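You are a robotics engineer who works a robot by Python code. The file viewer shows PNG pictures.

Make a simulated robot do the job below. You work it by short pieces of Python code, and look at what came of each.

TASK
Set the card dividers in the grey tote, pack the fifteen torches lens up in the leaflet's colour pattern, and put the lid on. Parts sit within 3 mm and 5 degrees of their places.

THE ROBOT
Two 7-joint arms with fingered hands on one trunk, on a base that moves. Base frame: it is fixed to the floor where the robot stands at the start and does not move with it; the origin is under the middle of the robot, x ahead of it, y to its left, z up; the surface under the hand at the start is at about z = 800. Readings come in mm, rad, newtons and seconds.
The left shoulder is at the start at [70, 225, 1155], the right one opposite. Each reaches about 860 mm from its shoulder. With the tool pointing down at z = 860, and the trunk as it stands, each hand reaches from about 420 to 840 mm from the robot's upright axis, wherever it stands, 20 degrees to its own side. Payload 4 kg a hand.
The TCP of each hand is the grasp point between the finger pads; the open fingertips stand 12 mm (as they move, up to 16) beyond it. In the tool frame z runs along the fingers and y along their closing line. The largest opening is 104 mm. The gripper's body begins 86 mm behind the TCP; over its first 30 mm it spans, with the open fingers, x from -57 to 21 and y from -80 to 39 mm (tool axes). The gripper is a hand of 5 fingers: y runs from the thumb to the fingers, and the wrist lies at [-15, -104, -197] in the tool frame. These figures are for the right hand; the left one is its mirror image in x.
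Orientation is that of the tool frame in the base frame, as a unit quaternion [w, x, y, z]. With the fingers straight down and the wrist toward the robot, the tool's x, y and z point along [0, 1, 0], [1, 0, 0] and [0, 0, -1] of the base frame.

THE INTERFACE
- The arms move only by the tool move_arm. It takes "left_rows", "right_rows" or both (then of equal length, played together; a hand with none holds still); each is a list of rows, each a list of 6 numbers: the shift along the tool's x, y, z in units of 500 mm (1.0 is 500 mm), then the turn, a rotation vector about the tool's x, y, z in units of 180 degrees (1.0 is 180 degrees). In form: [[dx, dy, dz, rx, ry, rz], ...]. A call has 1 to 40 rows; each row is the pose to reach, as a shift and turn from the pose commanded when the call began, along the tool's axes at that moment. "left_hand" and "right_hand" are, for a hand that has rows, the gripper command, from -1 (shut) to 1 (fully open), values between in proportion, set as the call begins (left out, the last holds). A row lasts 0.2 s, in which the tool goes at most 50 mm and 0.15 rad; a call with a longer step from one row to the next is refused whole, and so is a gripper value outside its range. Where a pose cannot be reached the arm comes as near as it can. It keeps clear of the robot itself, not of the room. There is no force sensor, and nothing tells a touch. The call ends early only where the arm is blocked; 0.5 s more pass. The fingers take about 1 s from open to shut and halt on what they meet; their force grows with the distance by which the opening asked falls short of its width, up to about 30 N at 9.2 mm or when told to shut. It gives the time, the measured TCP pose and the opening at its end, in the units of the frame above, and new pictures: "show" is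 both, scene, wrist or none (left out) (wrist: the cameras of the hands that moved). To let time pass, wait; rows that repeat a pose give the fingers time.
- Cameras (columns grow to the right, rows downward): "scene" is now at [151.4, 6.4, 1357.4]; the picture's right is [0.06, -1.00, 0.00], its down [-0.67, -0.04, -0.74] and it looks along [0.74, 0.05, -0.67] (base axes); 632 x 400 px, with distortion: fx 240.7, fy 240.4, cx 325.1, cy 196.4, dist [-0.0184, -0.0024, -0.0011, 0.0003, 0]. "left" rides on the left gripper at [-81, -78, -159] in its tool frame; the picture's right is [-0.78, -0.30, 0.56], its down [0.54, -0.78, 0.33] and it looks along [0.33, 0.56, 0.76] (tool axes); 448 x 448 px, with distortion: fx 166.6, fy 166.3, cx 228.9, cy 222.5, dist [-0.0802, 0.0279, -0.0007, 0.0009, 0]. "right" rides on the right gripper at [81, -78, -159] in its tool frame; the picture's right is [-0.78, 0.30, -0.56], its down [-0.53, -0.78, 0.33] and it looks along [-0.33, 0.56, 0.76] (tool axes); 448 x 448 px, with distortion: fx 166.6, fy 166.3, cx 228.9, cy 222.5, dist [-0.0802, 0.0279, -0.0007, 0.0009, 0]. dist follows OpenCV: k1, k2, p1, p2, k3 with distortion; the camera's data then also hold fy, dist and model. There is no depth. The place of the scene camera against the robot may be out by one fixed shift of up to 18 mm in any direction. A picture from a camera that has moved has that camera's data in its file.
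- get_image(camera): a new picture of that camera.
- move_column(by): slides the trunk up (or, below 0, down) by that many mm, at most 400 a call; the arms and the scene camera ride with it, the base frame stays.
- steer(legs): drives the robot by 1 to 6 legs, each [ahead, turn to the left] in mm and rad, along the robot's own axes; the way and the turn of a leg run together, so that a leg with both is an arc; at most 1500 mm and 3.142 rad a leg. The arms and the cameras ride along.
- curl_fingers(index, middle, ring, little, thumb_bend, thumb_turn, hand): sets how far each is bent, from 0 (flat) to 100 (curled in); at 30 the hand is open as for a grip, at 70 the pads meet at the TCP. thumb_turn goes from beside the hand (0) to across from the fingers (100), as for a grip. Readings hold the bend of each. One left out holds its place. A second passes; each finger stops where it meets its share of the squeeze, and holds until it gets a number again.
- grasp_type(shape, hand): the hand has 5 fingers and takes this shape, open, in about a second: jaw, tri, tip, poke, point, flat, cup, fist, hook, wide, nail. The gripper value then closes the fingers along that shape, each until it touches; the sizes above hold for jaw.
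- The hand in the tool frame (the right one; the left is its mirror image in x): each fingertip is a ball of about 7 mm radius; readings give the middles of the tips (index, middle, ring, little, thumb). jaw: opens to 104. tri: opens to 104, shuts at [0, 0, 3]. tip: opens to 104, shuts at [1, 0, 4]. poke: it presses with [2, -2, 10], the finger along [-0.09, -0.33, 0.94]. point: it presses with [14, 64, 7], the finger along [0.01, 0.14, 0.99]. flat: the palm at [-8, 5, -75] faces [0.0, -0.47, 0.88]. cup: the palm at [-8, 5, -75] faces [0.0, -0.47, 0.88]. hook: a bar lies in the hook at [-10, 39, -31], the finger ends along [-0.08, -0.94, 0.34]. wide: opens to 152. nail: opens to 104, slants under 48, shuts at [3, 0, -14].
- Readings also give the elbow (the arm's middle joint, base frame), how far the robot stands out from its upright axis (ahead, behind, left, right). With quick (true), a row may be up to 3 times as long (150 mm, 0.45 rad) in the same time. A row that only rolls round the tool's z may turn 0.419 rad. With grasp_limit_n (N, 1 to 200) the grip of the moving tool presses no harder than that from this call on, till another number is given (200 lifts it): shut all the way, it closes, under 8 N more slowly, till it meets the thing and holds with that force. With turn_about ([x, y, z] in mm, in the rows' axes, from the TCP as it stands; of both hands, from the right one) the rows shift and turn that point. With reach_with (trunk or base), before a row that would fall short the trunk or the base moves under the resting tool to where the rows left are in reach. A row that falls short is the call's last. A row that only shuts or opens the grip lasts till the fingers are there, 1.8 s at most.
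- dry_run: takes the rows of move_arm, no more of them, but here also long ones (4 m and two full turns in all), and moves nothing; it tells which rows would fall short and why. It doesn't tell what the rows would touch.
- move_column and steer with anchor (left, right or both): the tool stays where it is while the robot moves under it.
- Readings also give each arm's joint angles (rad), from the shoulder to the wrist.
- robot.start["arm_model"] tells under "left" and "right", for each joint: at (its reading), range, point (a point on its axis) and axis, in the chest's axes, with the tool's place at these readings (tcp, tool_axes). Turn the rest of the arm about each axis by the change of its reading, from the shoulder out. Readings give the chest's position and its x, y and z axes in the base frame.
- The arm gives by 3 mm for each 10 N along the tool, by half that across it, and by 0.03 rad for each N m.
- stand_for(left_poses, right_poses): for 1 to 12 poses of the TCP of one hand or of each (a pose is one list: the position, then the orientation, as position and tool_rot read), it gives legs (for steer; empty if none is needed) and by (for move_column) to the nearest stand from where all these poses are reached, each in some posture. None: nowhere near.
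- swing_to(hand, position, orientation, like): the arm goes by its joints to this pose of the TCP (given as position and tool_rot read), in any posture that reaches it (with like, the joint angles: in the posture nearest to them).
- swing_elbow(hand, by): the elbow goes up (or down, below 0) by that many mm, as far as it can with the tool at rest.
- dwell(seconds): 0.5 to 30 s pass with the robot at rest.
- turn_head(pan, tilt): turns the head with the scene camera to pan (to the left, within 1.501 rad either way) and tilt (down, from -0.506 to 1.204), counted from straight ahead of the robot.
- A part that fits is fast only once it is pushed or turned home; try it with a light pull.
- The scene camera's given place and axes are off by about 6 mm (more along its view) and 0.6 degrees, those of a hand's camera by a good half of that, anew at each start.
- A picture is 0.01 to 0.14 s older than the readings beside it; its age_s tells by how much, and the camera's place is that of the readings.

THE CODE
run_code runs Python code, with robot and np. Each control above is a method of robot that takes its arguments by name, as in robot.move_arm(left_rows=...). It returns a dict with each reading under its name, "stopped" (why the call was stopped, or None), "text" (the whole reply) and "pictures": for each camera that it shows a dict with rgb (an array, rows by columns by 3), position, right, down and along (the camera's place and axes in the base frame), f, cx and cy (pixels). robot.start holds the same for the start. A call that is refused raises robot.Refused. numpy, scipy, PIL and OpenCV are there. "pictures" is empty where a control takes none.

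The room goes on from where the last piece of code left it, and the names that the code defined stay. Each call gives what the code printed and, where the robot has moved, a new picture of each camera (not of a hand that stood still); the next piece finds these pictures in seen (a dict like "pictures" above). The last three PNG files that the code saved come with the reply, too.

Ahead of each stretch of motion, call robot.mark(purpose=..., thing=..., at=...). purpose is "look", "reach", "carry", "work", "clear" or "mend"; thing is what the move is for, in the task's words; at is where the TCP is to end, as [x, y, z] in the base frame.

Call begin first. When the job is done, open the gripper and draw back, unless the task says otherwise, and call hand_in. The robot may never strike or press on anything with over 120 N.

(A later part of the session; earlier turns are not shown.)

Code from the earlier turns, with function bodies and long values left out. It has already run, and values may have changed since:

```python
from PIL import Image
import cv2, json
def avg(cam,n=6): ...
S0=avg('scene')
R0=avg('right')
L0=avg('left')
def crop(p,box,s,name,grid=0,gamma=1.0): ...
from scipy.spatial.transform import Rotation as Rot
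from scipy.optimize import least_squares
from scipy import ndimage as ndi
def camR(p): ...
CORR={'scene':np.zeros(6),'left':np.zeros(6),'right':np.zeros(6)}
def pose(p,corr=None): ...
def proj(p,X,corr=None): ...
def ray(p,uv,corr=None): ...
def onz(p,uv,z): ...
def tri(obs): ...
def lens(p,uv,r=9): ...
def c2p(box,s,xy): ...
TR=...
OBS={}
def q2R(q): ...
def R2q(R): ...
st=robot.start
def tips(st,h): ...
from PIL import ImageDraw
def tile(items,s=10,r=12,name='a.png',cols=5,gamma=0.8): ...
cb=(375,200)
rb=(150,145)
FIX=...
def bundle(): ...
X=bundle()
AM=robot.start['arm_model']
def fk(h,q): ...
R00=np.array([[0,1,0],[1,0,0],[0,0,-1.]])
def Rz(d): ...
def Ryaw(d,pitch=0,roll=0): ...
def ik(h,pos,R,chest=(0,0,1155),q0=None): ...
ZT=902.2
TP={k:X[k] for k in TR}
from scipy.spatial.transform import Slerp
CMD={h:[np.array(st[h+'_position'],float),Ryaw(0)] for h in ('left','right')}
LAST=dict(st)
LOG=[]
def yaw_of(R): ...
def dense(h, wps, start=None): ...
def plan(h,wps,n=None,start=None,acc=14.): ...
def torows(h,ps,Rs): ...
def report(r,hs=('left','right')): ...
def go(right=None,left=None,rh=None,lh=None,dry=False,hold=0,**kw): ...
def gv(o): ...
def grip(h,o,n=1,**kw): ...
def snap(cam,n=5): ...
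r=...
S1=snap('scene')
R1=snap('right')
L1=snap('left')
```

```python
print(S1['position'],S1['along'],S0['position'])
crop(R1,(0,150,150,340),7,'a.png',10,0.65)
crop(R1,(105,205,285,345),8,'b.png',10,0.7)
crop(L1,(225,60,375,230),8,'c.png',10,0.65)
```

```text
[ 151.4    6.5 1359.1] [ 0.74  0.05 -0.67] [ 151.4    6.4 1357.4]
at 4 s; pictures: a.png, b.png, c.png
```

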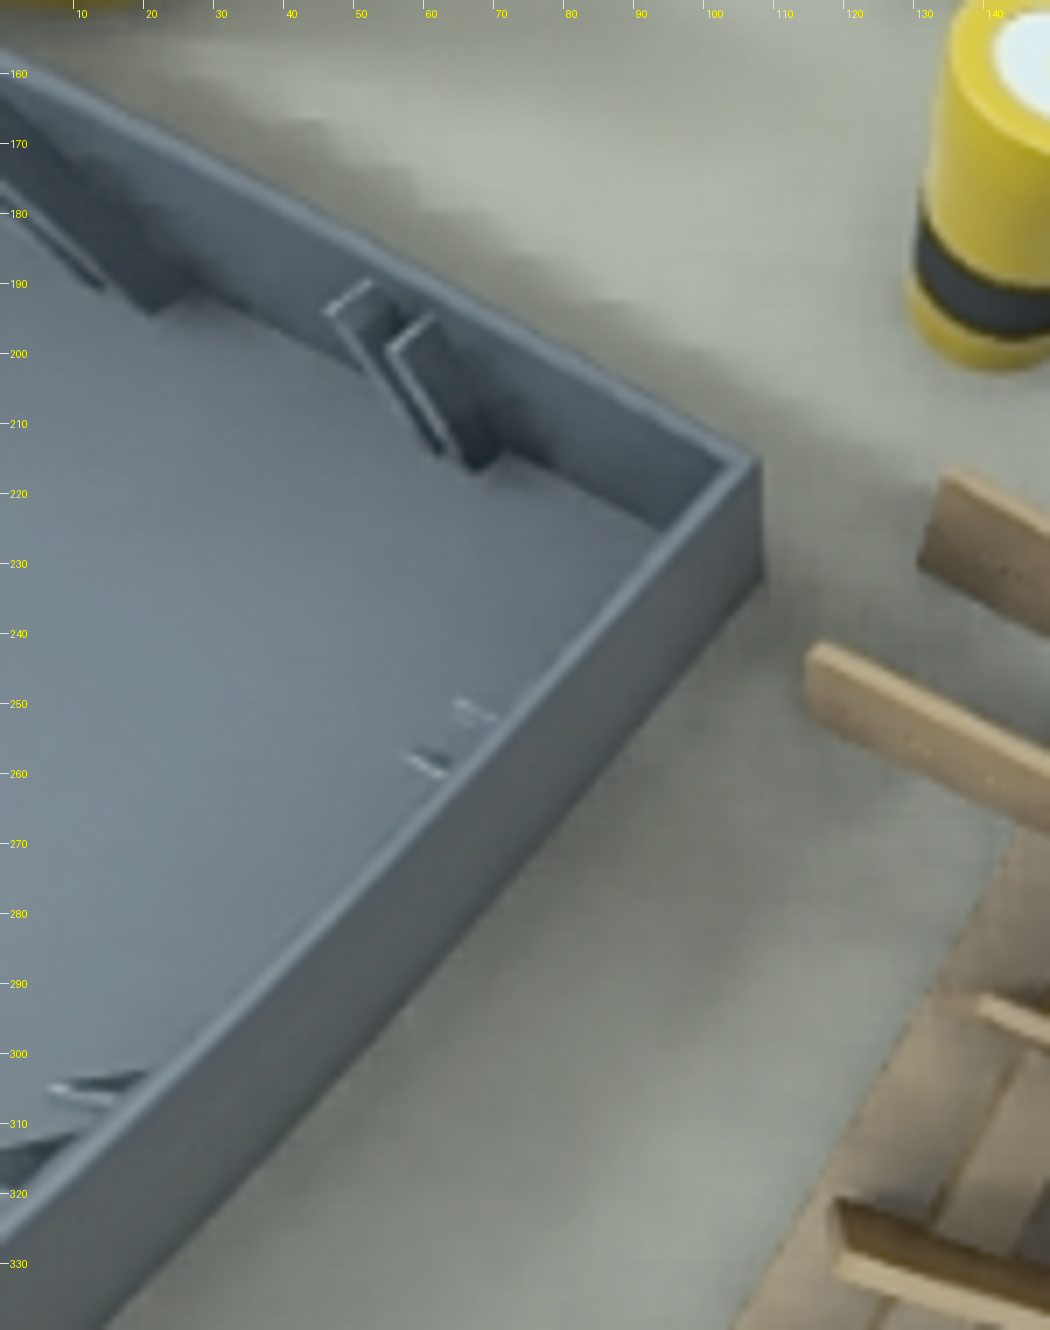

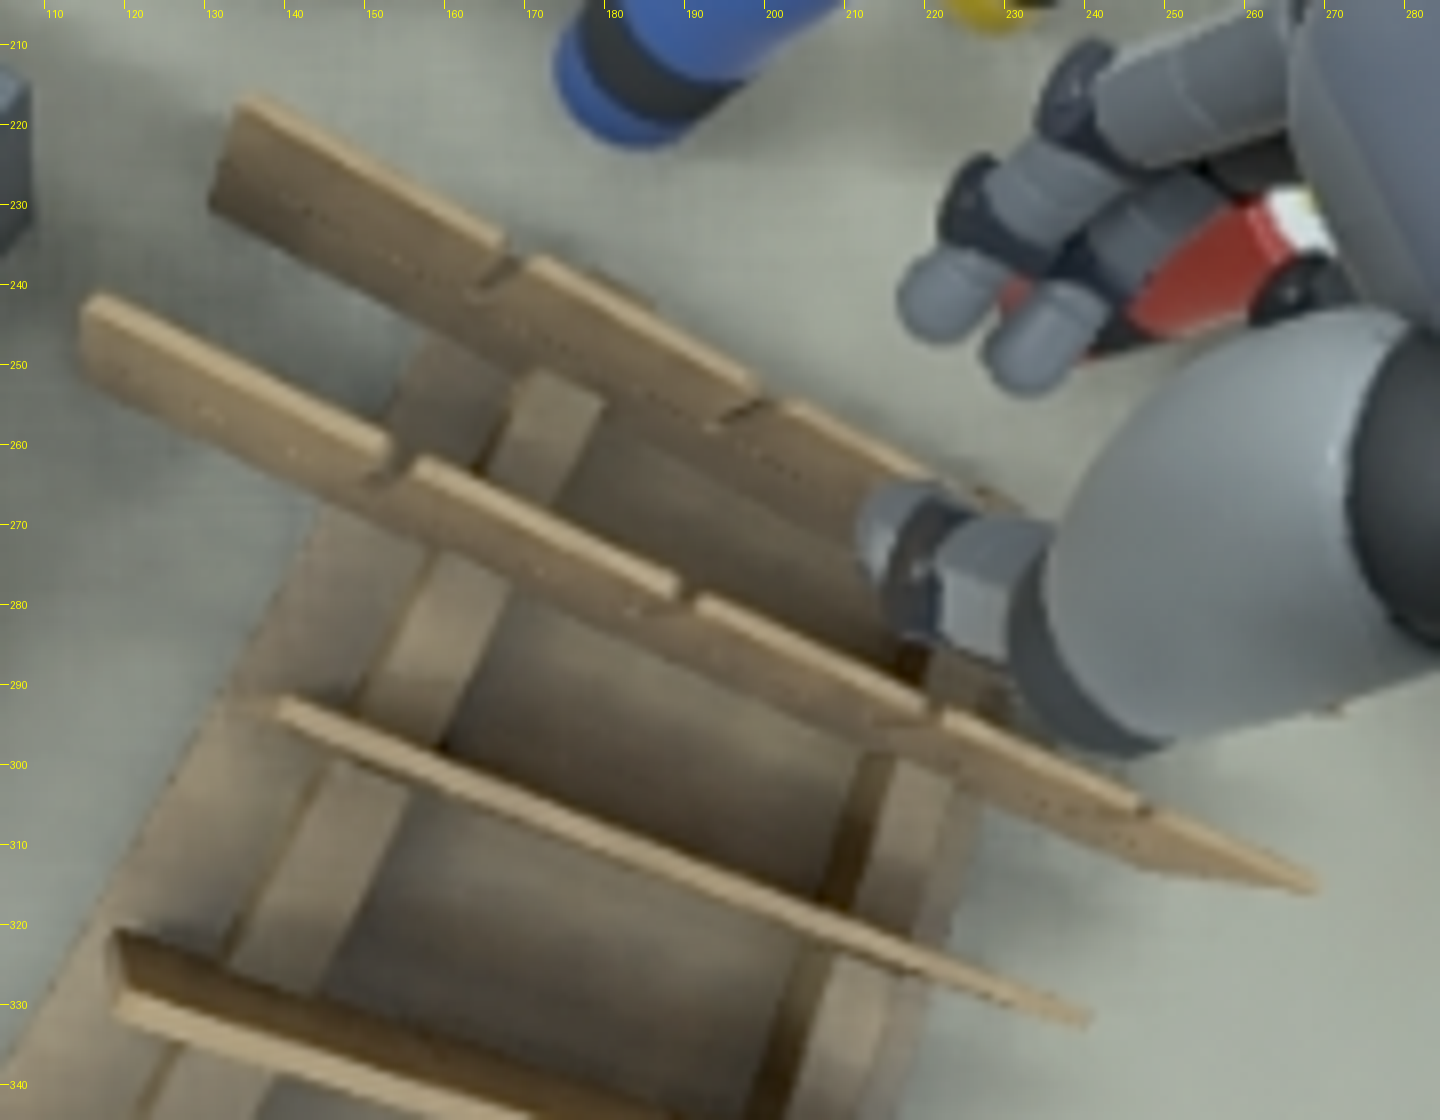

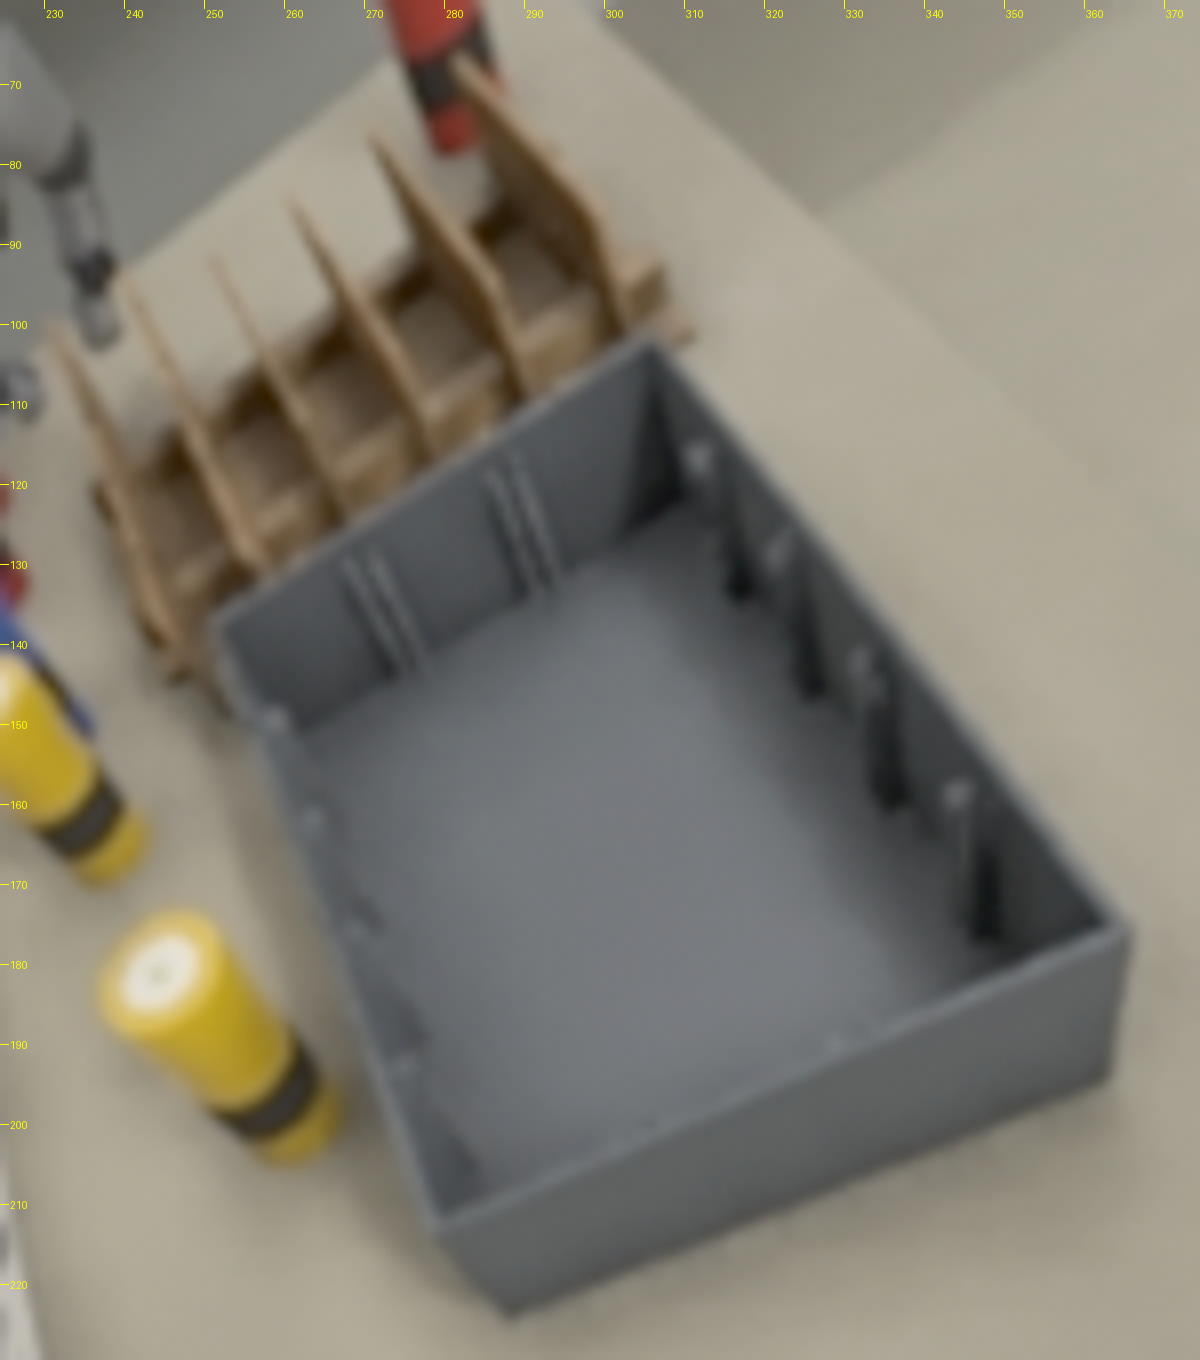

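```python
PAR={};PRI={};BLK={};PICS={}
def par(n,v,s=None):
    PAR[n]=np.atleast_1d(np.array(v,float)); PRI[n]=(PAR[n].copy(),np.ones_like(PAR[n])*(1e3 if s is None else np.array(s,float)))
par('c_scene',np.zeros(6),[10,10,10,.008,.008,.008]);par('c_left',np.zeros(6),[2.5]*3+[.005]*3);par('c_right',np.zeros(6),[2.5]*3+[.005]*3)
for c in CORR: PAR['c_'+c]=CORR[c].copy()
def reg(p,i):
    p['id']=i; PICS[i]=p; p['R']=camR(p); par('p_'+i,np.zeros(6),[.5]*3+[.0015]*3); return p
for i in ('S0','R0','L0','S1','R1','L1'): reg(globals()[i],i)
def rv(v): return cv2.Rodrigues(np.asarray(v,float))[0]
def pose(p,P=None):
    P=PAR if P is None else P
    c=P['c_'+p['cam']]
    if 'id' in p: c=c+P['p_'+p['id']]
    R=p['R'] if 'R' in p else camR(p)
    return np.array(p['position'])+R@c[:3], R@rv(c[3:])
def undist(p,uv):
    uv=np.atleast_2d(np.array(uv,float)); xd=(uv[:,0]-p['cx'])/p['f']; yd=(uv[:,1]-p['cy'])/p['fy']; x,y=xd,yd
    k1,k2,p1,p2,k3=p['dist']
    for i in range(60):
        r2=x*x+y*y; g=1+k1*r2+k2*r2*r2
        x,y=(xd-2*p1*x*y-p2*(r2+2*x*x))/g,(yd-p1*(r2+2*y*y)-2*p2*x*y)/g
    return np.stack([x,y,np.ones_like(x)],1)
def addpt(name,p,fn,uv,s):
    n=undist(p,uv)[0]
    def f(P):
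        t,R=pose(p,P); Y=(fn(P)-t)@R; return (Y[:2]/Y[2]-n[:2])*p['f']
    BLK[(p['id'],name)]=(f,s)
def addln(name,p,fn,uvs,s):
    n=undist(p,uvs)
    def f(P):
        t,R=pose(p,P); A,B=fn(P); l=np.cross((A-t)@R,(B-t)@R); return n@l/np.hypot(l[0],l[1])*p['f']
    BLK[(p['id'],name)]=(f,s)
class Rec(dict):
    def __getitem__(s,k): s.used.add(k); return dict.__getitem__(s,k)
def solve(free=None,it=8,verbose=True):
    deps={}
    for k,(f,s) in BLK.items():
        r=Rec(PAR); r.used=set(); f(r); deps[k]=[u for u in r.used if free is None or u in free]
    names=sorted({u for d in deps.values() for u in d}); off={};n=0
    for u in names: off[u]=n; n+=len(PAR[u])
    for _ in range(it):
        H=np.zeros((n,n));g=np.zeros(n);cost=0;m=0
        for u in names:
            i=np.arange(off[u],off[u]+len(PAR[u])); w=1/PRI[u][1]**2; H[i,i]+=w; g[i]+=w*(PAR[u]-PRI[u][0]); cost+=(w*(PAR[u]-PRI[u][0])**2).sum()
        for k,(f,s) in BLK.items():
            if not deps[k]: continue
            r=np.atleast_1d(f(PAR))/s; J=[];I=[]
            for u in deps[k]:
                for j in range(len(PAR[u])):
                    o=PAR[u][j]; PAR[u][j]=o+1e-5; J.append((np.atleast_1d(f(PAR))/s-r)/1e-5); PAR[u][j]=o; I.append(off[u]+j)
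            J=np.array(J).T; w=1/(1+(r/2.5)**2); H[np.ix_(I,I)]+=J.T@(w[:,None]*J); g[I]+=J.T@(w*r); cost+=(w*r*r).sum();m+=len(r)
        d=-np.linalg.solve(H,g)
        for u in names: PAR[u]+=d[off[u]:off[u]+len(PAR[u])]
        if np.abs(d).max()<5e-3: break
    sd=np.sqrt(np.diag(np.linalg.inv(H))); global SD; SD={u:sd[off[u]:off[u]+len(PAR[u])] for u in names}
    if verbose:
        print('cost %.0f n %d'%(cost,m))
        for k,(f,s) in BLK.items():
            if deps[k]:
                r=np.atleast_1d(f(PAR))
                if np.abs(r/s).max()>3: print('  big',k,r)
def show(*ns):
    for u in ns:
        v=PAR[u].copy(); s=SD.get(u,v*0).copy()
        if u[:2] in('c_','p_'): v[3:]=np.degrees(v[3:]); s[3:]=np.degrees(s[3:])
        print(u,v,'+-',s)
def cs(d): a=np.radians(d); c,s=np.cos(a),np.sin(a); return np.array([[c,-s,0],[s,c,0],[0,0,1]])
par('zT',902.2);par('z0',812);par('tote',[485.2,-2.2,9.6]);par('tdim',[147.7,243.7,876.7]);par('tw',3,0.5)
def T(P,a,b,z,key='tote'):
    t=P[key]; return np.array([t[0],t[1],0])+cs(t[2])@np.array([a,b,z])
def tc(P,sa,sb,top=True,inner=False,key='tote'):
    d=P['tdim']; w=P['tw'][0] if inner else 0
    return T(P,sa*(d[0]/2-w),sb*(d[1]/2-w),d[2] if top else P['z0'][0],key)
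TP['R2']=np.array([716,-357,902.]);TP['B4']=np.array([724,-425,902.])
for k in TP: par('t'+k,TP[k][:2])
def tfn(k): return lambda P: np.array([*P['t'+k],P['zT'][0]])
for k in TP:
    for p,uv in OBS.get(k,[]): addpt(k,p,tfn(k),uv,.15)
for k in ('LTR','LBL','lidBR','lidFR','lidFL','lidFRb'):
    par(k,X[k])
    for p,uv in OBS[k]: addpt(k,p,lambda P,k=k:P[k],uv,.5)
for i,(p,Xf,uv,s) in enumerate(FIX): addpt('fix%d'%i,p,lambda P,Xf=Xf:Xf,uv,1.2)
def addlens(p,ks,r=13,s=.15):
    for k in ks:
        g=proj(p,tfn(k)(PAR)); q=lens(p,g,r)
        print(p['id'],k,g,None if q is None else q-g)
        if q is not None: addpt(k,p,tfn(k),q,s)
addlens(S1,['Y1','Y2','B1','Y3','B2','Y4','B3','R3','R4','R5','B5'],9)
addlens(R1,['Y2','B1','Y3','B2','Y4','B3'],16)
addlens(L1,['Y1','Y2','B1','R4','R5','B5'],16)
solve(); show('c_scene','c_left','c_right','zT',*['t'+k for k in TP],*['p_'+i for i in PICS])
```

```text
S1 Y1 [322.98 210.59] [-0.03 -0.04]
S1 Y2 [375.32 197.53] [0.11 0.06]
S1 B1 [399.75 193.49] [-0.05 -0.11]
S1 Y3 [411.38 174.36] [-0.   -0.13]
S1 B2 [414.9  161.85] [-0.01  0.06]
S1 Y4 [425.81 152.88] [-0.23 -0.21]
S1 B3 [437.21 162.05] [-0.02 -0.  ]
S1 R3 [526.25 262.96] [-0.01  0.01]
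S1 R4 [190.18 181.7 ] [-0.    0.01]
S1 R5 [210.04 180.64] [ 0.08 -0.08]
S1 B5 [197.34 168.64] [-0.03 -0.02]
R1 Y2 [149.4  157.54] [2.42 1.68]
R1 B1 [204.95 189.6 ] [0.95 0.83]
R1 Y3 [254.97 179.76] [-0.41  0.99]
R1 B2 [274.79 170.55] [-0.34  0.92]
R1 Y4 [295.03 173.99] [-0.76  0.7 ]
R1 B3 [297.75 195.07] [-0.79  0.54]
L1 Y1 [244.42 176.79] [0.08 4.37]
L1 Y2 [221.73 143.73] [0.05 3.17]
L1 B1 [215.96 130.66] [0.12 3.04]
L1 R4 [200.87 432.24] None
L1 R5 [198.82 377.01] [0.05 3.31]
L1 B5 [169.99 422.8 ] [0.3  3.46]
cost 39 n 136
c_scene [ -2.21   2.58 -10.15  -0.33  -0.33  -0.19] +- [1.76 1.48 1.66 0.14 0.16 0.14]
c_left [ 1.5  -2.01  1.21  0.12 -0.12  0.02] +- [1.08 0.96 1.3  0.12 0.14 0.16]
c_right [ 1.28 -5.32  2.07 -0.29 -0.06  0.17] +- [1.2  1.26 1.32 0.15 0.12 0.16]
zT [894.12] +- [1.47]
tY1 [599.12  46.84] +- [0.89 0.73]
tY2 [ 662.   -100.09] +- [1.15 0.89]
tB1 [ 684.7  -173.39] +- [1.34 1.06]
tY3 [ 781.51 -225.47] +- [1.72 1.27]
tB2 [ 855.31 -251.62] +- [2.03 1.42]
tY4 [ 916.66 -302.85] +- [2.4  1.65]
tB3 [ 859.26 -328.48] +- [2.24 1.65]
tR1 [ 714.9  -290.18] +- [1.71 1.39]
tR3 [ 465.31 -421.5 ] +- [1.74 1.95]
tR4 [695.8  471.58] +- [1.88 1.91]
tR5 [705.52 410.8 ] +- [1.63 1.57]
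tB5 [764.96 481.49] +- [2.11 2.01]
tY5 [ 823.53 -402.26] +- [ 0. -0.]
tR2 [ 716. -357.] +- [ 0. -0.]
tB4 [ 724. -425.] +- [ 0. -0.]
p_S0 [-0.02 -0.    0.01 -0.   -0.01 -0.  ] +- [0.46 0.46 0.39 0.06 0.06 0.06]
p_R0 [ 0.07 -0.07  0.05 -0.04 -0.01  0.02] +- [0.45 0.45 0.47 0.07 0.07 0.07]
p_L0 [ 0.22  0.08  0.16 -0.    0.02  0.02] +- [0.47 0.48 0.48 0.08 0.08 0.07]
p_S1 [ 0.01  0.01 -0.03 -0.01 -0.   -0.  ] +- [0.46 0.46 0.39 0.06 0.06 0.06]
p_R1 [-0.02 -0.14  0.03  0.01  0.   -0.  ] +- [0.45 0.45 0.47 0.08 0.07 0.07]
p_L1 [-0.16 -0.16 -0.12  0.01 -0.03 -0.01] +- [0.47 0.49 0.48 0.08 0.08 0.08]
at 4 s; pictures: none, as the robot has not moved
```

```python
def edgepts(p,A,B,t0=.05,t1=.95,w=2.0,pol=0,ch=None,nb=4,minstr=3):
    a=p['rgb'].astype(np.float32)
    g=a.mean(2) if ch is None else (a*np.array(ch,np.float32)).sum(2)
    ends=proj(p,np.array([A+(B-A)*t0,A+(B-A)*t1])); n=max(int(np.linalg.norm(ends[1]-ends[0])),nb*2)
    ts=np.linspace(t0,t1,n); Xs=A+np.outer(ts,B-A); uv=proj(p,Xs); tg=np.gradient(uv,axis=0); tg/=np.linalg.norm(tg,axis=1)[:,None]
    nr=np.stack([-tg[:,1],tg[:,0]],1); off=np.arange(-w-1,w+1.01,.1); H,W=g.shape
    ok=(uv[:,0]>4)&(uv[:,0]<W-5)&(uv[:,1]>4)&(uv[:,1]<H-5); idx=np.nonzero(ok)[0]; out=[]
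    if len(idx)<nb*2: nb=1
    if len(idx)<2: return out
    gs=ndi.spline_filter(g,3)
    for ii in np.array_split(idx,nb):
        c=uv[ii,None,:]+off[None,:,None]*nr[ii,None,:]
        pr=ndi.map_coordinates(gs,[c[...,1],c[...,0]],order=3,prefilter=False,mode='nearest').mean(0)
        d=np.gradient(ndi.gaussian_filter1d(pr,2.5),.1); d=np.abs(d) if pol==0 else d*pol
        d2=d[10:-10]; j=np.argmax(d2)
        if j==0 or j==len(d2)-1 or d2[j]<minstr: continue
        o=off[10+j]+.1*.5*(d2[j-1]-d2[j+1])/(d2[j-1]-2*d2[j]+d2[j+1]); m=ii[len(ii)//2]
        out.append(uv[m]+o*nr[m])
    return out
EDG={}
def addedge(name,p,fn,s=.3,toward=None,**kw):
    A,B=fn(PAR); EDG[(p['id'],name)]=(p,fn,s,toward,kw)
    if toward is not None:   # side (3D offset) on which the picture is brighter
        m=(A+B)/2; u=proj(p,np.array([m,m+(B-A)*.01,m+np.array(toward)*.5])); tg=u[1]-u[0]; nr=np.array([-tg[1],tg[0]]); kw=dict(kw,pol=np.sign(nr@(u[2]-u[0])))
    e=edgepts(p,A,B,**kw)
    if e: addln(name,p,fn,e,s)
    else: BLK.pop((p['id'],name),None)
    return e
def reedge(pred=lambda k:True):
    for k,(p,fn,s,tw,kw) in list(EDG.items()):
        if pred(k): addedge(k[1],p,fn,s,tw,**kw)
def overlay(p,box,s,name,segs=(),pts=(),gamma=.7):
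    a=(255*(p['rgb']/255.)**gamma).astype(np.uint8)
    im=Image.fromarray(a).crop(box); im=im.resize((im.width*s,im.height*s),Image.BICUBIC); d=ImageDraw.Draw(im)
    f=lambda uv:((uv[0]-box[0]+.5)*s,(uv[1]-box[1]+.5)*s)
    for sg in segs:
        A,B=sg[:2]; col=sg[2] if len(sg)>2 else (255,0,255)
        d.line([f(u) for u in proj(p,A+np.outer(np.linspace(0,1,20),B-A))],fill=col)
    for X_ in pts:
        x,y=f(proj(p,X_) if len(X_)==3 else X_); d.ellipse([x-2,y-2,x+2,y+2],fill=(0,255,0))
    for u in range((box[0]//10+1)*10,box[2],10): x=f((u,0))[0]; d.line([(x,0),(x,8)],fill=(255,255,0)); d.text((x+2,8),str(u),fill=(255,255,0))
    for v in range((box[1]//10+1)*10,box[3],10): y=f((0,v))[1]; d.line([(0,y),(8,y)],fill=(255,255,0)); d.text((10,y-5),str(v),fill=(255,255,0))
    if name: im.save(name)
    return im
CS={'tBL':(1,1),'tBR':(1,-1),'tFR':(-1,-1),'tFL':(-1,1)}
OBS['tBR']+= [(R1,(108.2,215)),(L1,(250.3,137))]; OBS['tBL']+=[(L1,(279,213.5))]; OBS['tFR']+=[(L1,(305.8,101))]; OBS['tFL']+=[(L1,(366,175.5))]
for k,sg in CS.items():
    for p,uv in OBS[k]: addpt(k,p,lambda P,sg=sg:tc(P,*sg),uv,.8)
for p,uv,sg in [(S0,(393.3,287.8),(-1,-1)),(R0,(132.7,261.9),(-1,-1)),(S0,(290.6,297.3),(-1,1)),(R1,(108.5,232),(1,-1)),(L1,(288,224.5),(1,1)),(L1,(363,194.5),(-1,1))]:
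    addpt('tb%d%d'%sg,p,lambda P,sg=sg:tc(P,*sg,top=False),uv,.8)
solve(); show('tote','tdim','z0','zT')
SIDE={'B':((1,1),(1,-1),(1,0)),'F':((-1,1),(-1,-1),(-1,0)),'L':((1,1),(-1,1),(0,1)),'R':((1,-1),(-1,-1),(0,-1))}
def tote_edges(p,spec,key='tote',**kw):
    # 'Bt' outer top edge against the table; 'Fb' bottom edge; 'Fo' outer top edge over own wall; 'Bi' inner top edge
    for sp in spec.split():
        a,b,o=SIDE[sp[0]]; out=cs(PAR[key][2])@np.array([*o,0.]); m=sp[1]
        fn=lambda P,a=a,b=b,m=m:(tc(P,*a,top=m!='b',inner=m=='i',key=key),tc(P,*b,top=m!='b',inner=m=='i',key=key))
        addedge('te'+sp,p,fn,toward=(-out if m=='o' else out),**dict(dict(w=1.6),**kw))
def tote_segs(key='tote'):
    s=[]
    for a,b,o in SIDE.values():
        s+=[(tc(PAR,*a,key=key),tc(PAR,*b,key=key)),(tc(PAR,*a,inner=True,key=key),tc(PAR,*b,inner=True,key=key),(0,255,255)),(tc(PAR,*a,top=False,key=key),tc(PAR,*b,top=False,key=key),(255,255,0))]
    return s
for p in (S0,S1): tote_edges(p,'Bt Lt Rt Fb Fo Bi')
tote_edges(R0,'Bt Lt Rt Fb Fo Bi Li'); tote_edges(L0,'Bt Lt Ft'); tote_edges(R1,'Bt Bi Ro Rb'); tote_edges(L1,'Ft Lb Lo Fi Bt')
solve();reedge();solve(); show('tote','tdim','z0','zT','tw','c_scene','c_left','c_right')
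overlay(R1,(0,150,150,340),7,'a.png',tote_segs()); overlay(L1,(235,90,375,230),8,'b.png',tote_segs()); overlay(S1,(280,210,410,305),10,'c.png',tote_segs())
```

```text
cost 44 n 178
tote [489.86  -2.62   9.57] +- [0.94 0.84 0.21]
tdim [150.98 249.27 867.76] +- [0.79 0.95 1.64]
z0 [802.45] +- [2.36]
zT [893.97] +- [1.46]
cost 238 n 296
  big ('L0', 'Y1') [ 0.13 -0.58]
  big ('S0', 'teBi') [-0.67  0.16 -1.05 -0.28]
  big ('S1', 'teBi') [-0.83  0.15 -0.97 -0.73]
  big ('R0', 'teBt') [-1.07  0.69  0.62 -0.67]
  big ('R0', 'teBi') [-0.03 -0.06 -1.33]
  big ('L0', 'teBt') [0.65 1.29 0.36 1.16]
  big ('L1', 'teBt') [0.87 0.87 0.78 0.98]
cost 256 n 298
  big ('L0', 'Y1') [ 0.14 -0.5 ]
  big ('S0', 'teBi') [-0.62  0.2  -1.01 -0.25]
  big ('S1', 'teBi') [-0.77  0.19 -0.92 -0.72]
  big ('R0', 'teBt') [-1.32  0.48  0.41 -0.89]
  big ('R0', 'teLt') [0.93 0.96 0.97 0.93]
  big ('R0', 'teBi') [ 0.03 -0.02 -1.3 ]
  big ('L0', 'teBt') [0.45 1.1  0.16 0.91]
  big ('L1', 'teFt') [-0.97 -0.51 -0.14 -0.21]
tote [489.26  -2.13   9.53] +- [0.83 0.76 0.17]
tdim [151.09 248.61 863.73] +- [0.46 0.72 1.43]
z0 [798.23] +- [1.62]
zT [891.81] +- [1.43]
tw [1.01] +- [0.16]
c_scene [  0.33   2.18 -12.38  -0.45  -0.53  -0.05] +- [1.55 1.36 1.63 0.12 0.14 0.14]
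c_left [ 0.51 -2.03 -0.05 -0.07 -0.01  0.12] +- [1.02 0.93 1.2  0.11 0.13 0.15]
c_right [ 0.91 -4.61  3.69 -0.35 -0.11  0.24] +- [1.15 1.17 1.24 0.14 0.1  0.15]
at 4 s; pictures: a.png, b.png, c.png
```

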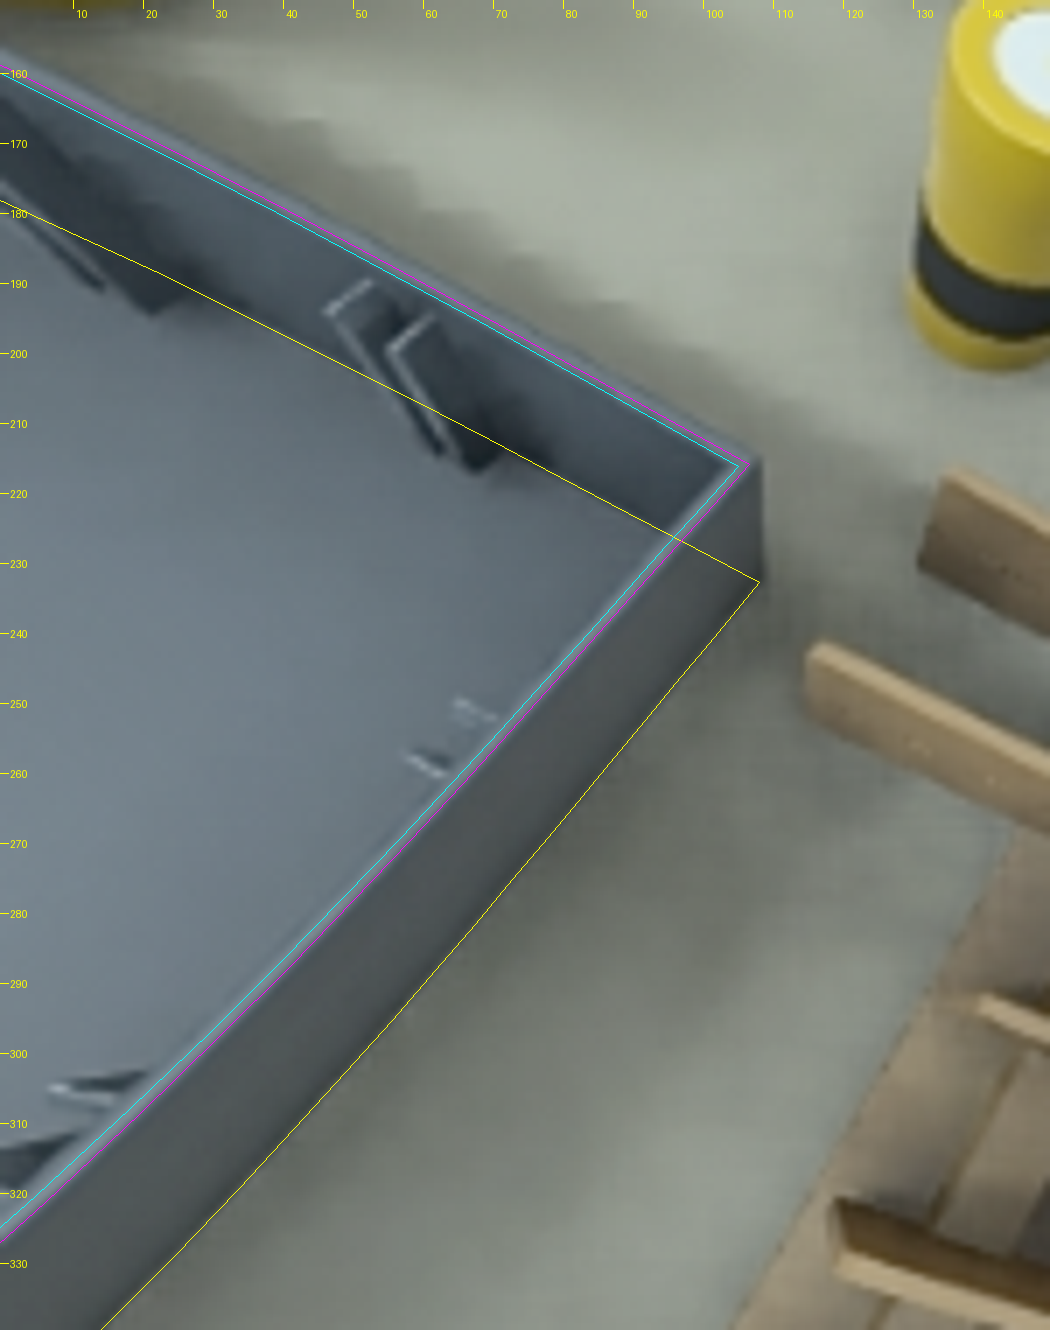

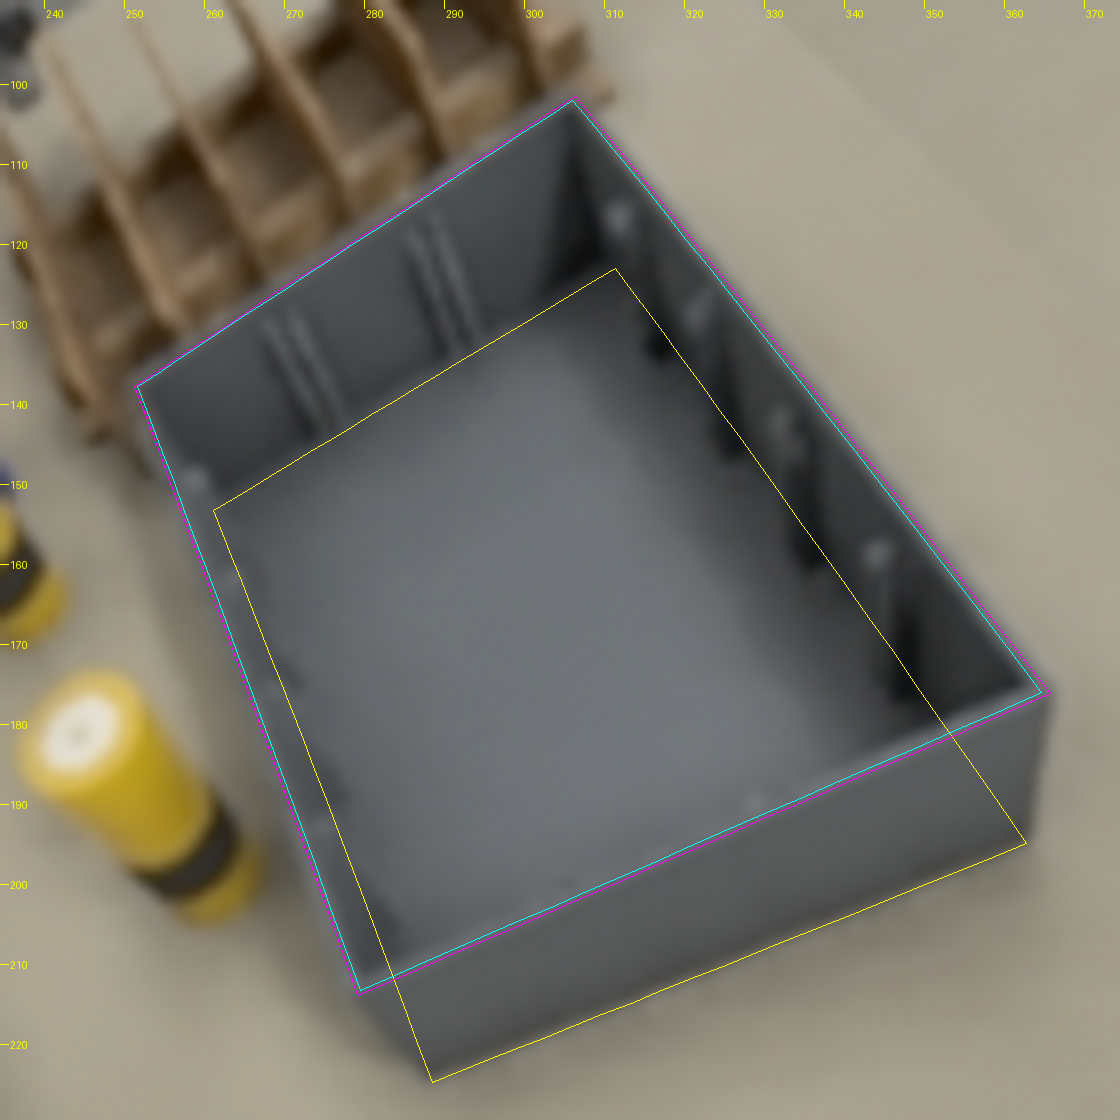

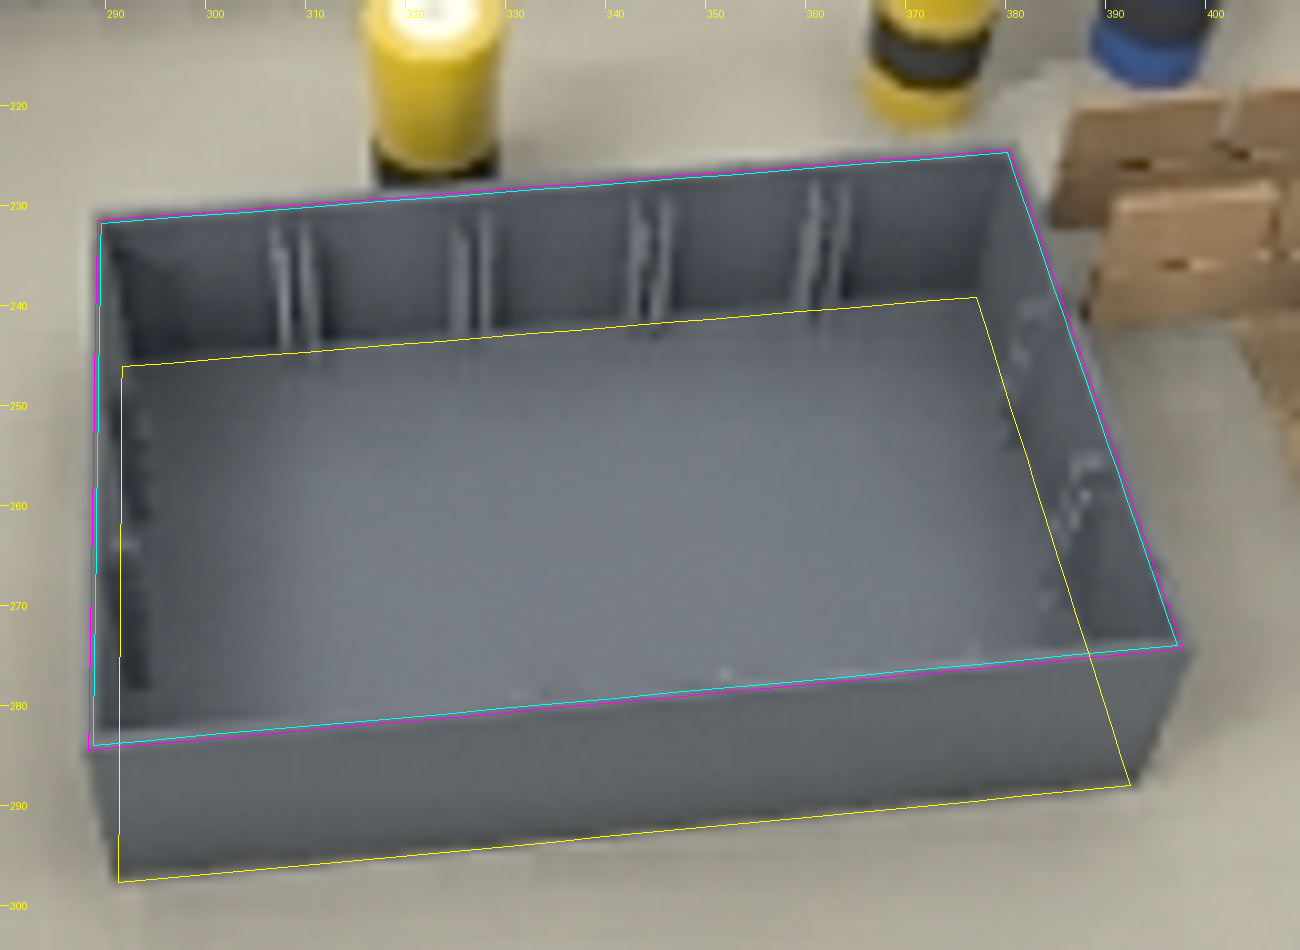

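```python
for k in [k for k in BLK if k[1].startswith('te')]: BLK.pop(k)
EDG.clear()
def tote_edges(p,spec,key='tote',**kw):
    for sp in spec.split():
        a,b,o=SIDE[sp[0]]; out=cs(PAR[key][2])@np.array([*o,0.]); m=sp[1]
        fn=lambda P,a=a,b=b,m=m:(tc(P,*a,top=m!='b',inner=m=='i',key=key),tc(P,*b,top=m!='b',inner=m=='i',key=key))
        d=dict(w=2.2,ch=(1,0,-1),minstr=1.5) if m=='t' else dict(w=1.8)
        addedge('te'+sp,p,fn,toward=(-out if m=='o' else out),**dict(d,**kw))
par('tw',3,0.3); solve(verbose=False)
for p in (S0,S1): tote_edges(p,'Bt Lt Rt Fb')
tote_edges(R0,'Bt Lt Rt Fb'); tote_edges(L0,'Bt Lt Ft'); tote_edges(R1,'Bt Bi Ro Rb'); tote_edges(L1,'Ft Lb Bt')
solve(verbose=False);reedge();solve(); show('tote','tdim','z0','zT','tw','c_scene','c_left','c_right')
# dividers: pose = top centre xyz, yaw, lean (about long axis), roll (about normal)
par('Ld',[241,60,3],[10,10,.3]); par('Sd',[144,60,3],[10,10,.3])
def DR_(v): return cs(v[3])@rv([0,np.radians(v[4]),0])@rv([np.radians(v[5]),0,0])
def D(P,key,n,l,z,dim=None):
    v=P[key]; d=P[dim or ('Ld' if key[1] in '01' else 'Sd')]
    return v[:3]+DR_(v)@np.array([n*d[2]/2,l*d[0]/2,z*d[1]])
for i in range(6):
    a,b=[onz(S0,OBS['d%d%s'%(i,s)][0][1],866) for s in 'LR']
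    par('d%d'%i,[*(a+b)/2,10,0,0],[50,50,50,5,1.5,.1])
    for s,l in (('L',1),('R',-1)):
        for p,uv in OBS['d%d%s'%(i,s)]: addpt('d%d%s'%(i,s),p,lambda P,i=i,l=l:D(P,'d%d'%i,0,l,0),uv,.8)
b=(105,205)
for i,l,xy in [(0,1,(243,97)),(1,1,(90,298)),(1,-1,(1319,884)),(2,1,(275,705)),(2,-1,(1092,1019)),(3,1,(118,1001))]:
    addpt('d%d%d'%(i,l),R1,lambda P,i=i,l=l:D(P,'d%d'%i,0,l,0),c2p(b,8,xy),.4)
for i,l,xy in [(3,-1,(936,1213)),(4,1,(366,1274))]:
    addpt('d%d%d'%(i,l),R1,lambda P,i=i,l=l:D(P,'d%d'%i,0,l,0),c2p((0,60),4,xy),.5)
addpt('d0b',R1,lambda P:D(P,'d0',-1,1,-1),c2p(b,8,(207,208)),.4)
addpt('d3b',R1,lambda P:D(P,'d3',1,1,-1),c2p(b,8,(115,928)),.5)
addpt('d4b',R1,lambda P:D(P,'d4',1,1,-1),c2p((0,60),4,(394,1185)),.5)
addpt('d0b',S0,lambda P:D(P,'d0',-1,1,-1),c2p(cb,10,(98,325)),.6);addpt('d1b',S0,lambda P:D(P,'d1',-1,1,-1),c2p(cb,10,(130,422)),.6)
addpt('d0b',R0,lambda P:D(P,'d0',-1,1,-1),c2p(rb,9,(162,540)),.6);addpt('d1b',R0,lambda P:D(P,'d1',-1,1,-1),c2p(rb,9,(122,637)),.6);addpt('d1br',R0,lambda P:D(P,'d1',-1,-1,-1),c2p(rb,9,(782,910)),.6)
for i,xy in enumerate([(48,320),(117,275),(209,252),(286,194),(368,130),(452,54)]):
    addpt('d%dR'%i,L1,lambda P,i=i:D(P,'d%d'%i,0,-1,0),c2p((225,60),8,xy),.7)
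addpt('ix',R1,lambda P,X_=tips(R1['st'],'right')[0]:X_,c2p(b,8,(943,297)),.7);addpt('mid',R1,lambda P,X_=tips(R1['st'],'right')[1]:X_,c2p(b,8,(1028,352)),.7)
BLK[('x','dz')]=(lambda P:np.diff([P['d%d'%i][2] for i in range(6)]),.2)
solve(); show('Ld','Sd',*['d%d'%i for i in range(6)]);show('tote','tdim','z0','zT','tw','c_scene','c_left','c_right')
def dsegs(key,dim=None):
    f=lambda n,l,z:D(PAR,key,n,l,z,dim)
    return [(f(n,1,0),f(n,-1,0)) for n in (1,-1)]+[(f(-1,1,-1),f(-1,-1,-1),(255,255,0))]+[(f(-1,l,0),f(-1,l,-1),(0,255,255)) for l in (1,-1)]
overlay(R1,(0,150,290,400),5,'a.png',tote_segs()+sum([dsegs('d%d'%i) for i in range(5)],[]),tips(R1['st'],'right'))
```

```text
cost 87 n 266
  big ('S0', 'teBt') [ 0.2  -0.94  0.15 -0.97]
  big ('S1', 'teBt') [ 0.2  -1.32  0.2  -1.02]
tote [489.27  -2.89   9.51] +- [0.83 0.74 0.16]
tdim [152.33 249.83 869.17] +- [0.47 0.71 1.44]
z0 [803.1] +- [1.6]
zT [894.5] +- [1.41]
tw [2.94] +- [0.16]
c_scene [ -0.56   3.71 -10.65  -0.25  -0.44  -0.17] +- [1.54 1.39 1.58 0.12 0.14 0.13]
c_left [ 1.24 -2.51  0.41  0.09 -0.05  0.04] +- [1.02 0.92 1.18 0.12 0.13 0.15]
c_right [ 1.41 -4.94  1.97 -0.28 -0.07  0.15] +- [1.12 1.16 1.24 0.14 0.1  0.15]
cost 112 n 365
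  big ('S0', 'teBt') [ 0.22 -0.92  0.18 -0.94]
  big ('S1', 'teBt') [ 0.2  -1.31  0.22 -0.99]
Ld [238.77  53.38   2.99] +- [1.22 1.69 0.3 ]
Sd [142.88  50.59   3.01] +- [0.78 3.6  0.3 ]
d0 [ 625.28 -249.84  863.09   10.3    -0.18   -0.  ] +- [1.25 0.91 1.55 0.39 0.82 0.1 ]
d1 [ 590.17 -256.02  863.08   10.32   -0.46    0.02] +- [0.95 0.9  1.54 0.2  1.08 0.1 ]
d2 [ 554.77 -262.6   863.08   10.48    0.     -0.01] +- [0.88 0.93 1.53 0.25 1.5  0.1 ]
d3 [ 519.85 -269.55  863.05   10.51   -0.03    0.01] +- [0.86 0.97 1.53 0.24 0.64 0.1 ]
d4 [ 484.33 -275.8   863.06   10.12   -0.22   -0.01] +- [0.98 1.02 1.54 0.49 0.95 0.1 ]
d5 [ 448.99 -282.63  863.08   10.11    0.     -0.01] +- [1.22 1.44 1.55 0.68 1.5  0.1 ]
tote [488.97  -2.68   9.45] +- [0.63 0.58 0.13]
tdim [152.31 249.73 868.75] +- [0.44 0.62 1.35]
z0 [802.49] +- [1.51]
zT [894.03] +- [1.3]
tw [2.93] +- [0.16]
c_scene [ -0.59   4.11 -10.61  -0.26  -0.43  -0.1 ] +- [1.43 1.34 1.28 0.12 0.12 0.11]
c_left [ 1.51 -2.36  0.59  0.09 -0.05  0.11] +- [0.98 0.86 1.1  0.11 0.12 0.12]
c_right [ 0.83 -4.97  2.04 -0.37 -0.06  0.17] +- [0.74 0.82 1.19 0.12 0.1  0.12]
at 4 s; pictures: a.png
```

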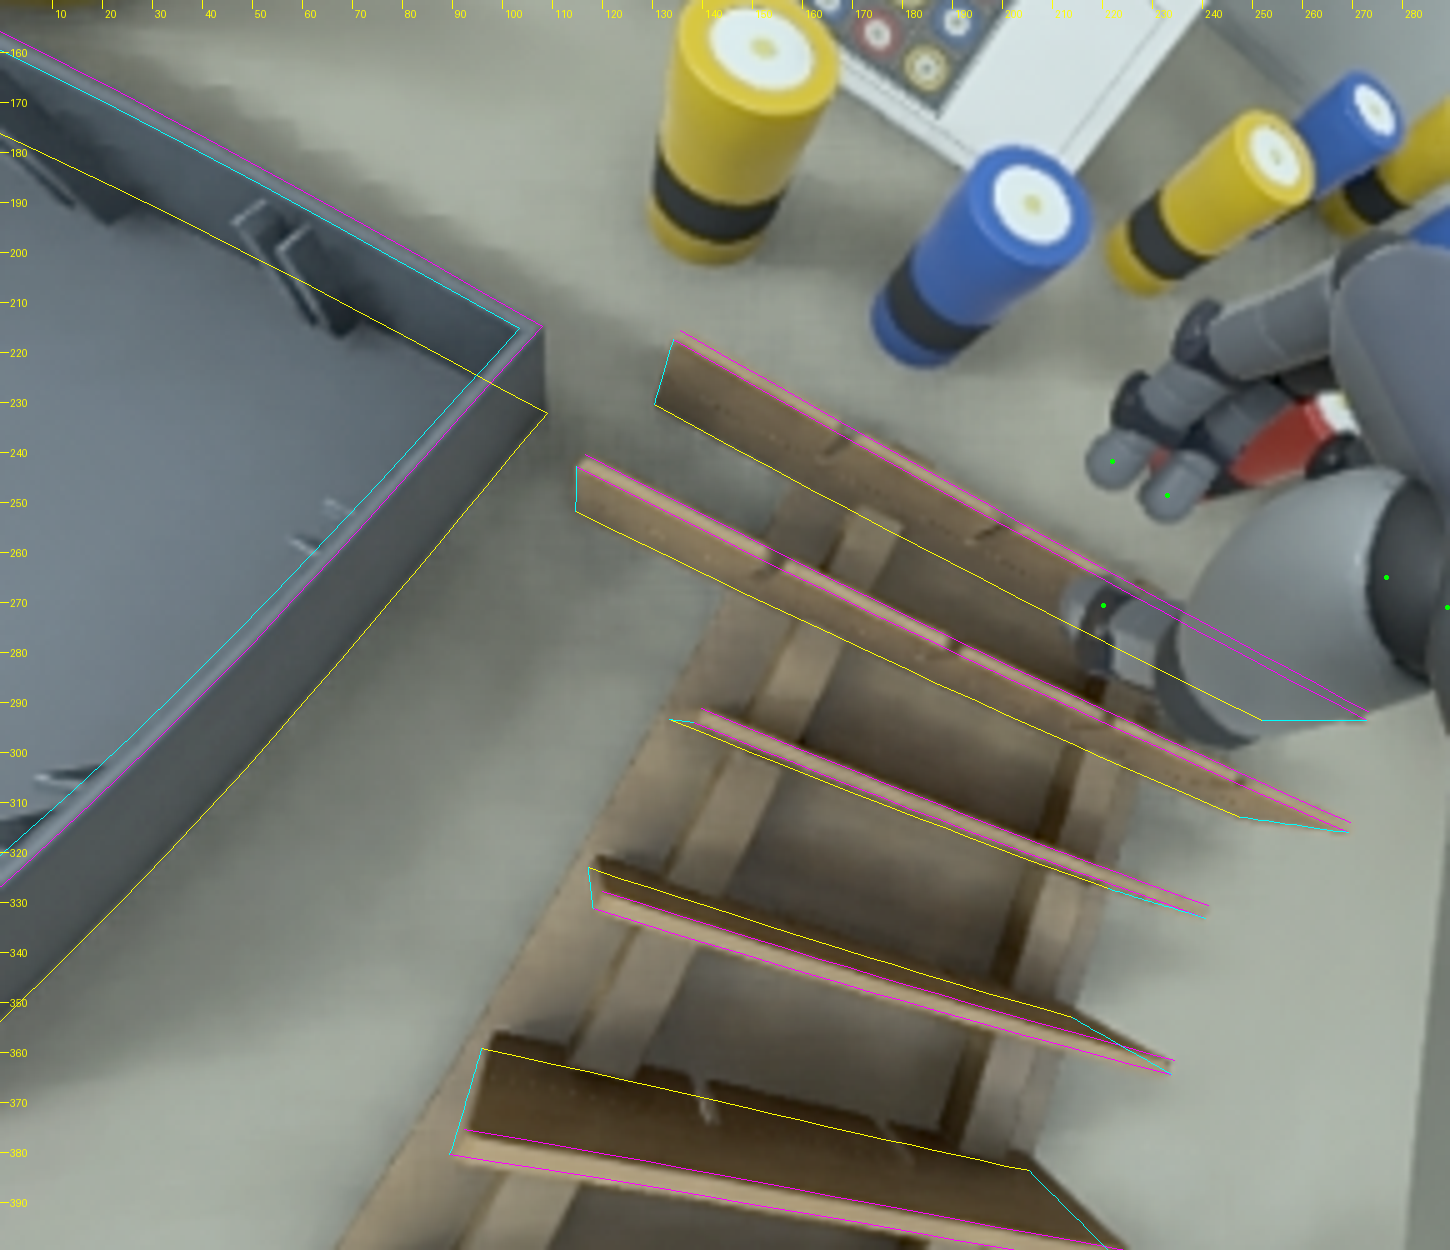

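```python
r=go(right=[((625.3,-250.2,884),Ryaw(10.3),14,25),((625.3,-250.2,854.5),Ryaw(10.3),0,15)])
print(r['right_fingertips'],r['chest position'])
R2=reg(snap('right'),'R2')
overlay(R2,(0,110,300,360),5,'a.png',tote_segs()+sum([dsegs('d%d'%i) for i in range(4)],[]),tips(r,'right'))
```

```text
5 rows
right t 5.2 pos [627.3, -250.7, 853.2] yaw 10.30 err [ 2.  -0.5 -1.3] [-0.07 -0.09  0.  ] open 18.0
[[9.0, 16.3, 4.3], [-7.9, 16.1, 4.1], [-25.0, -6.7, -55.1], [-35.9, -8.5, -60.5], [-0.5, -16.8, 2.7]] [0.7, -0.5, 1157.3]
at 5 s; pictures: scene, right, a.png
```

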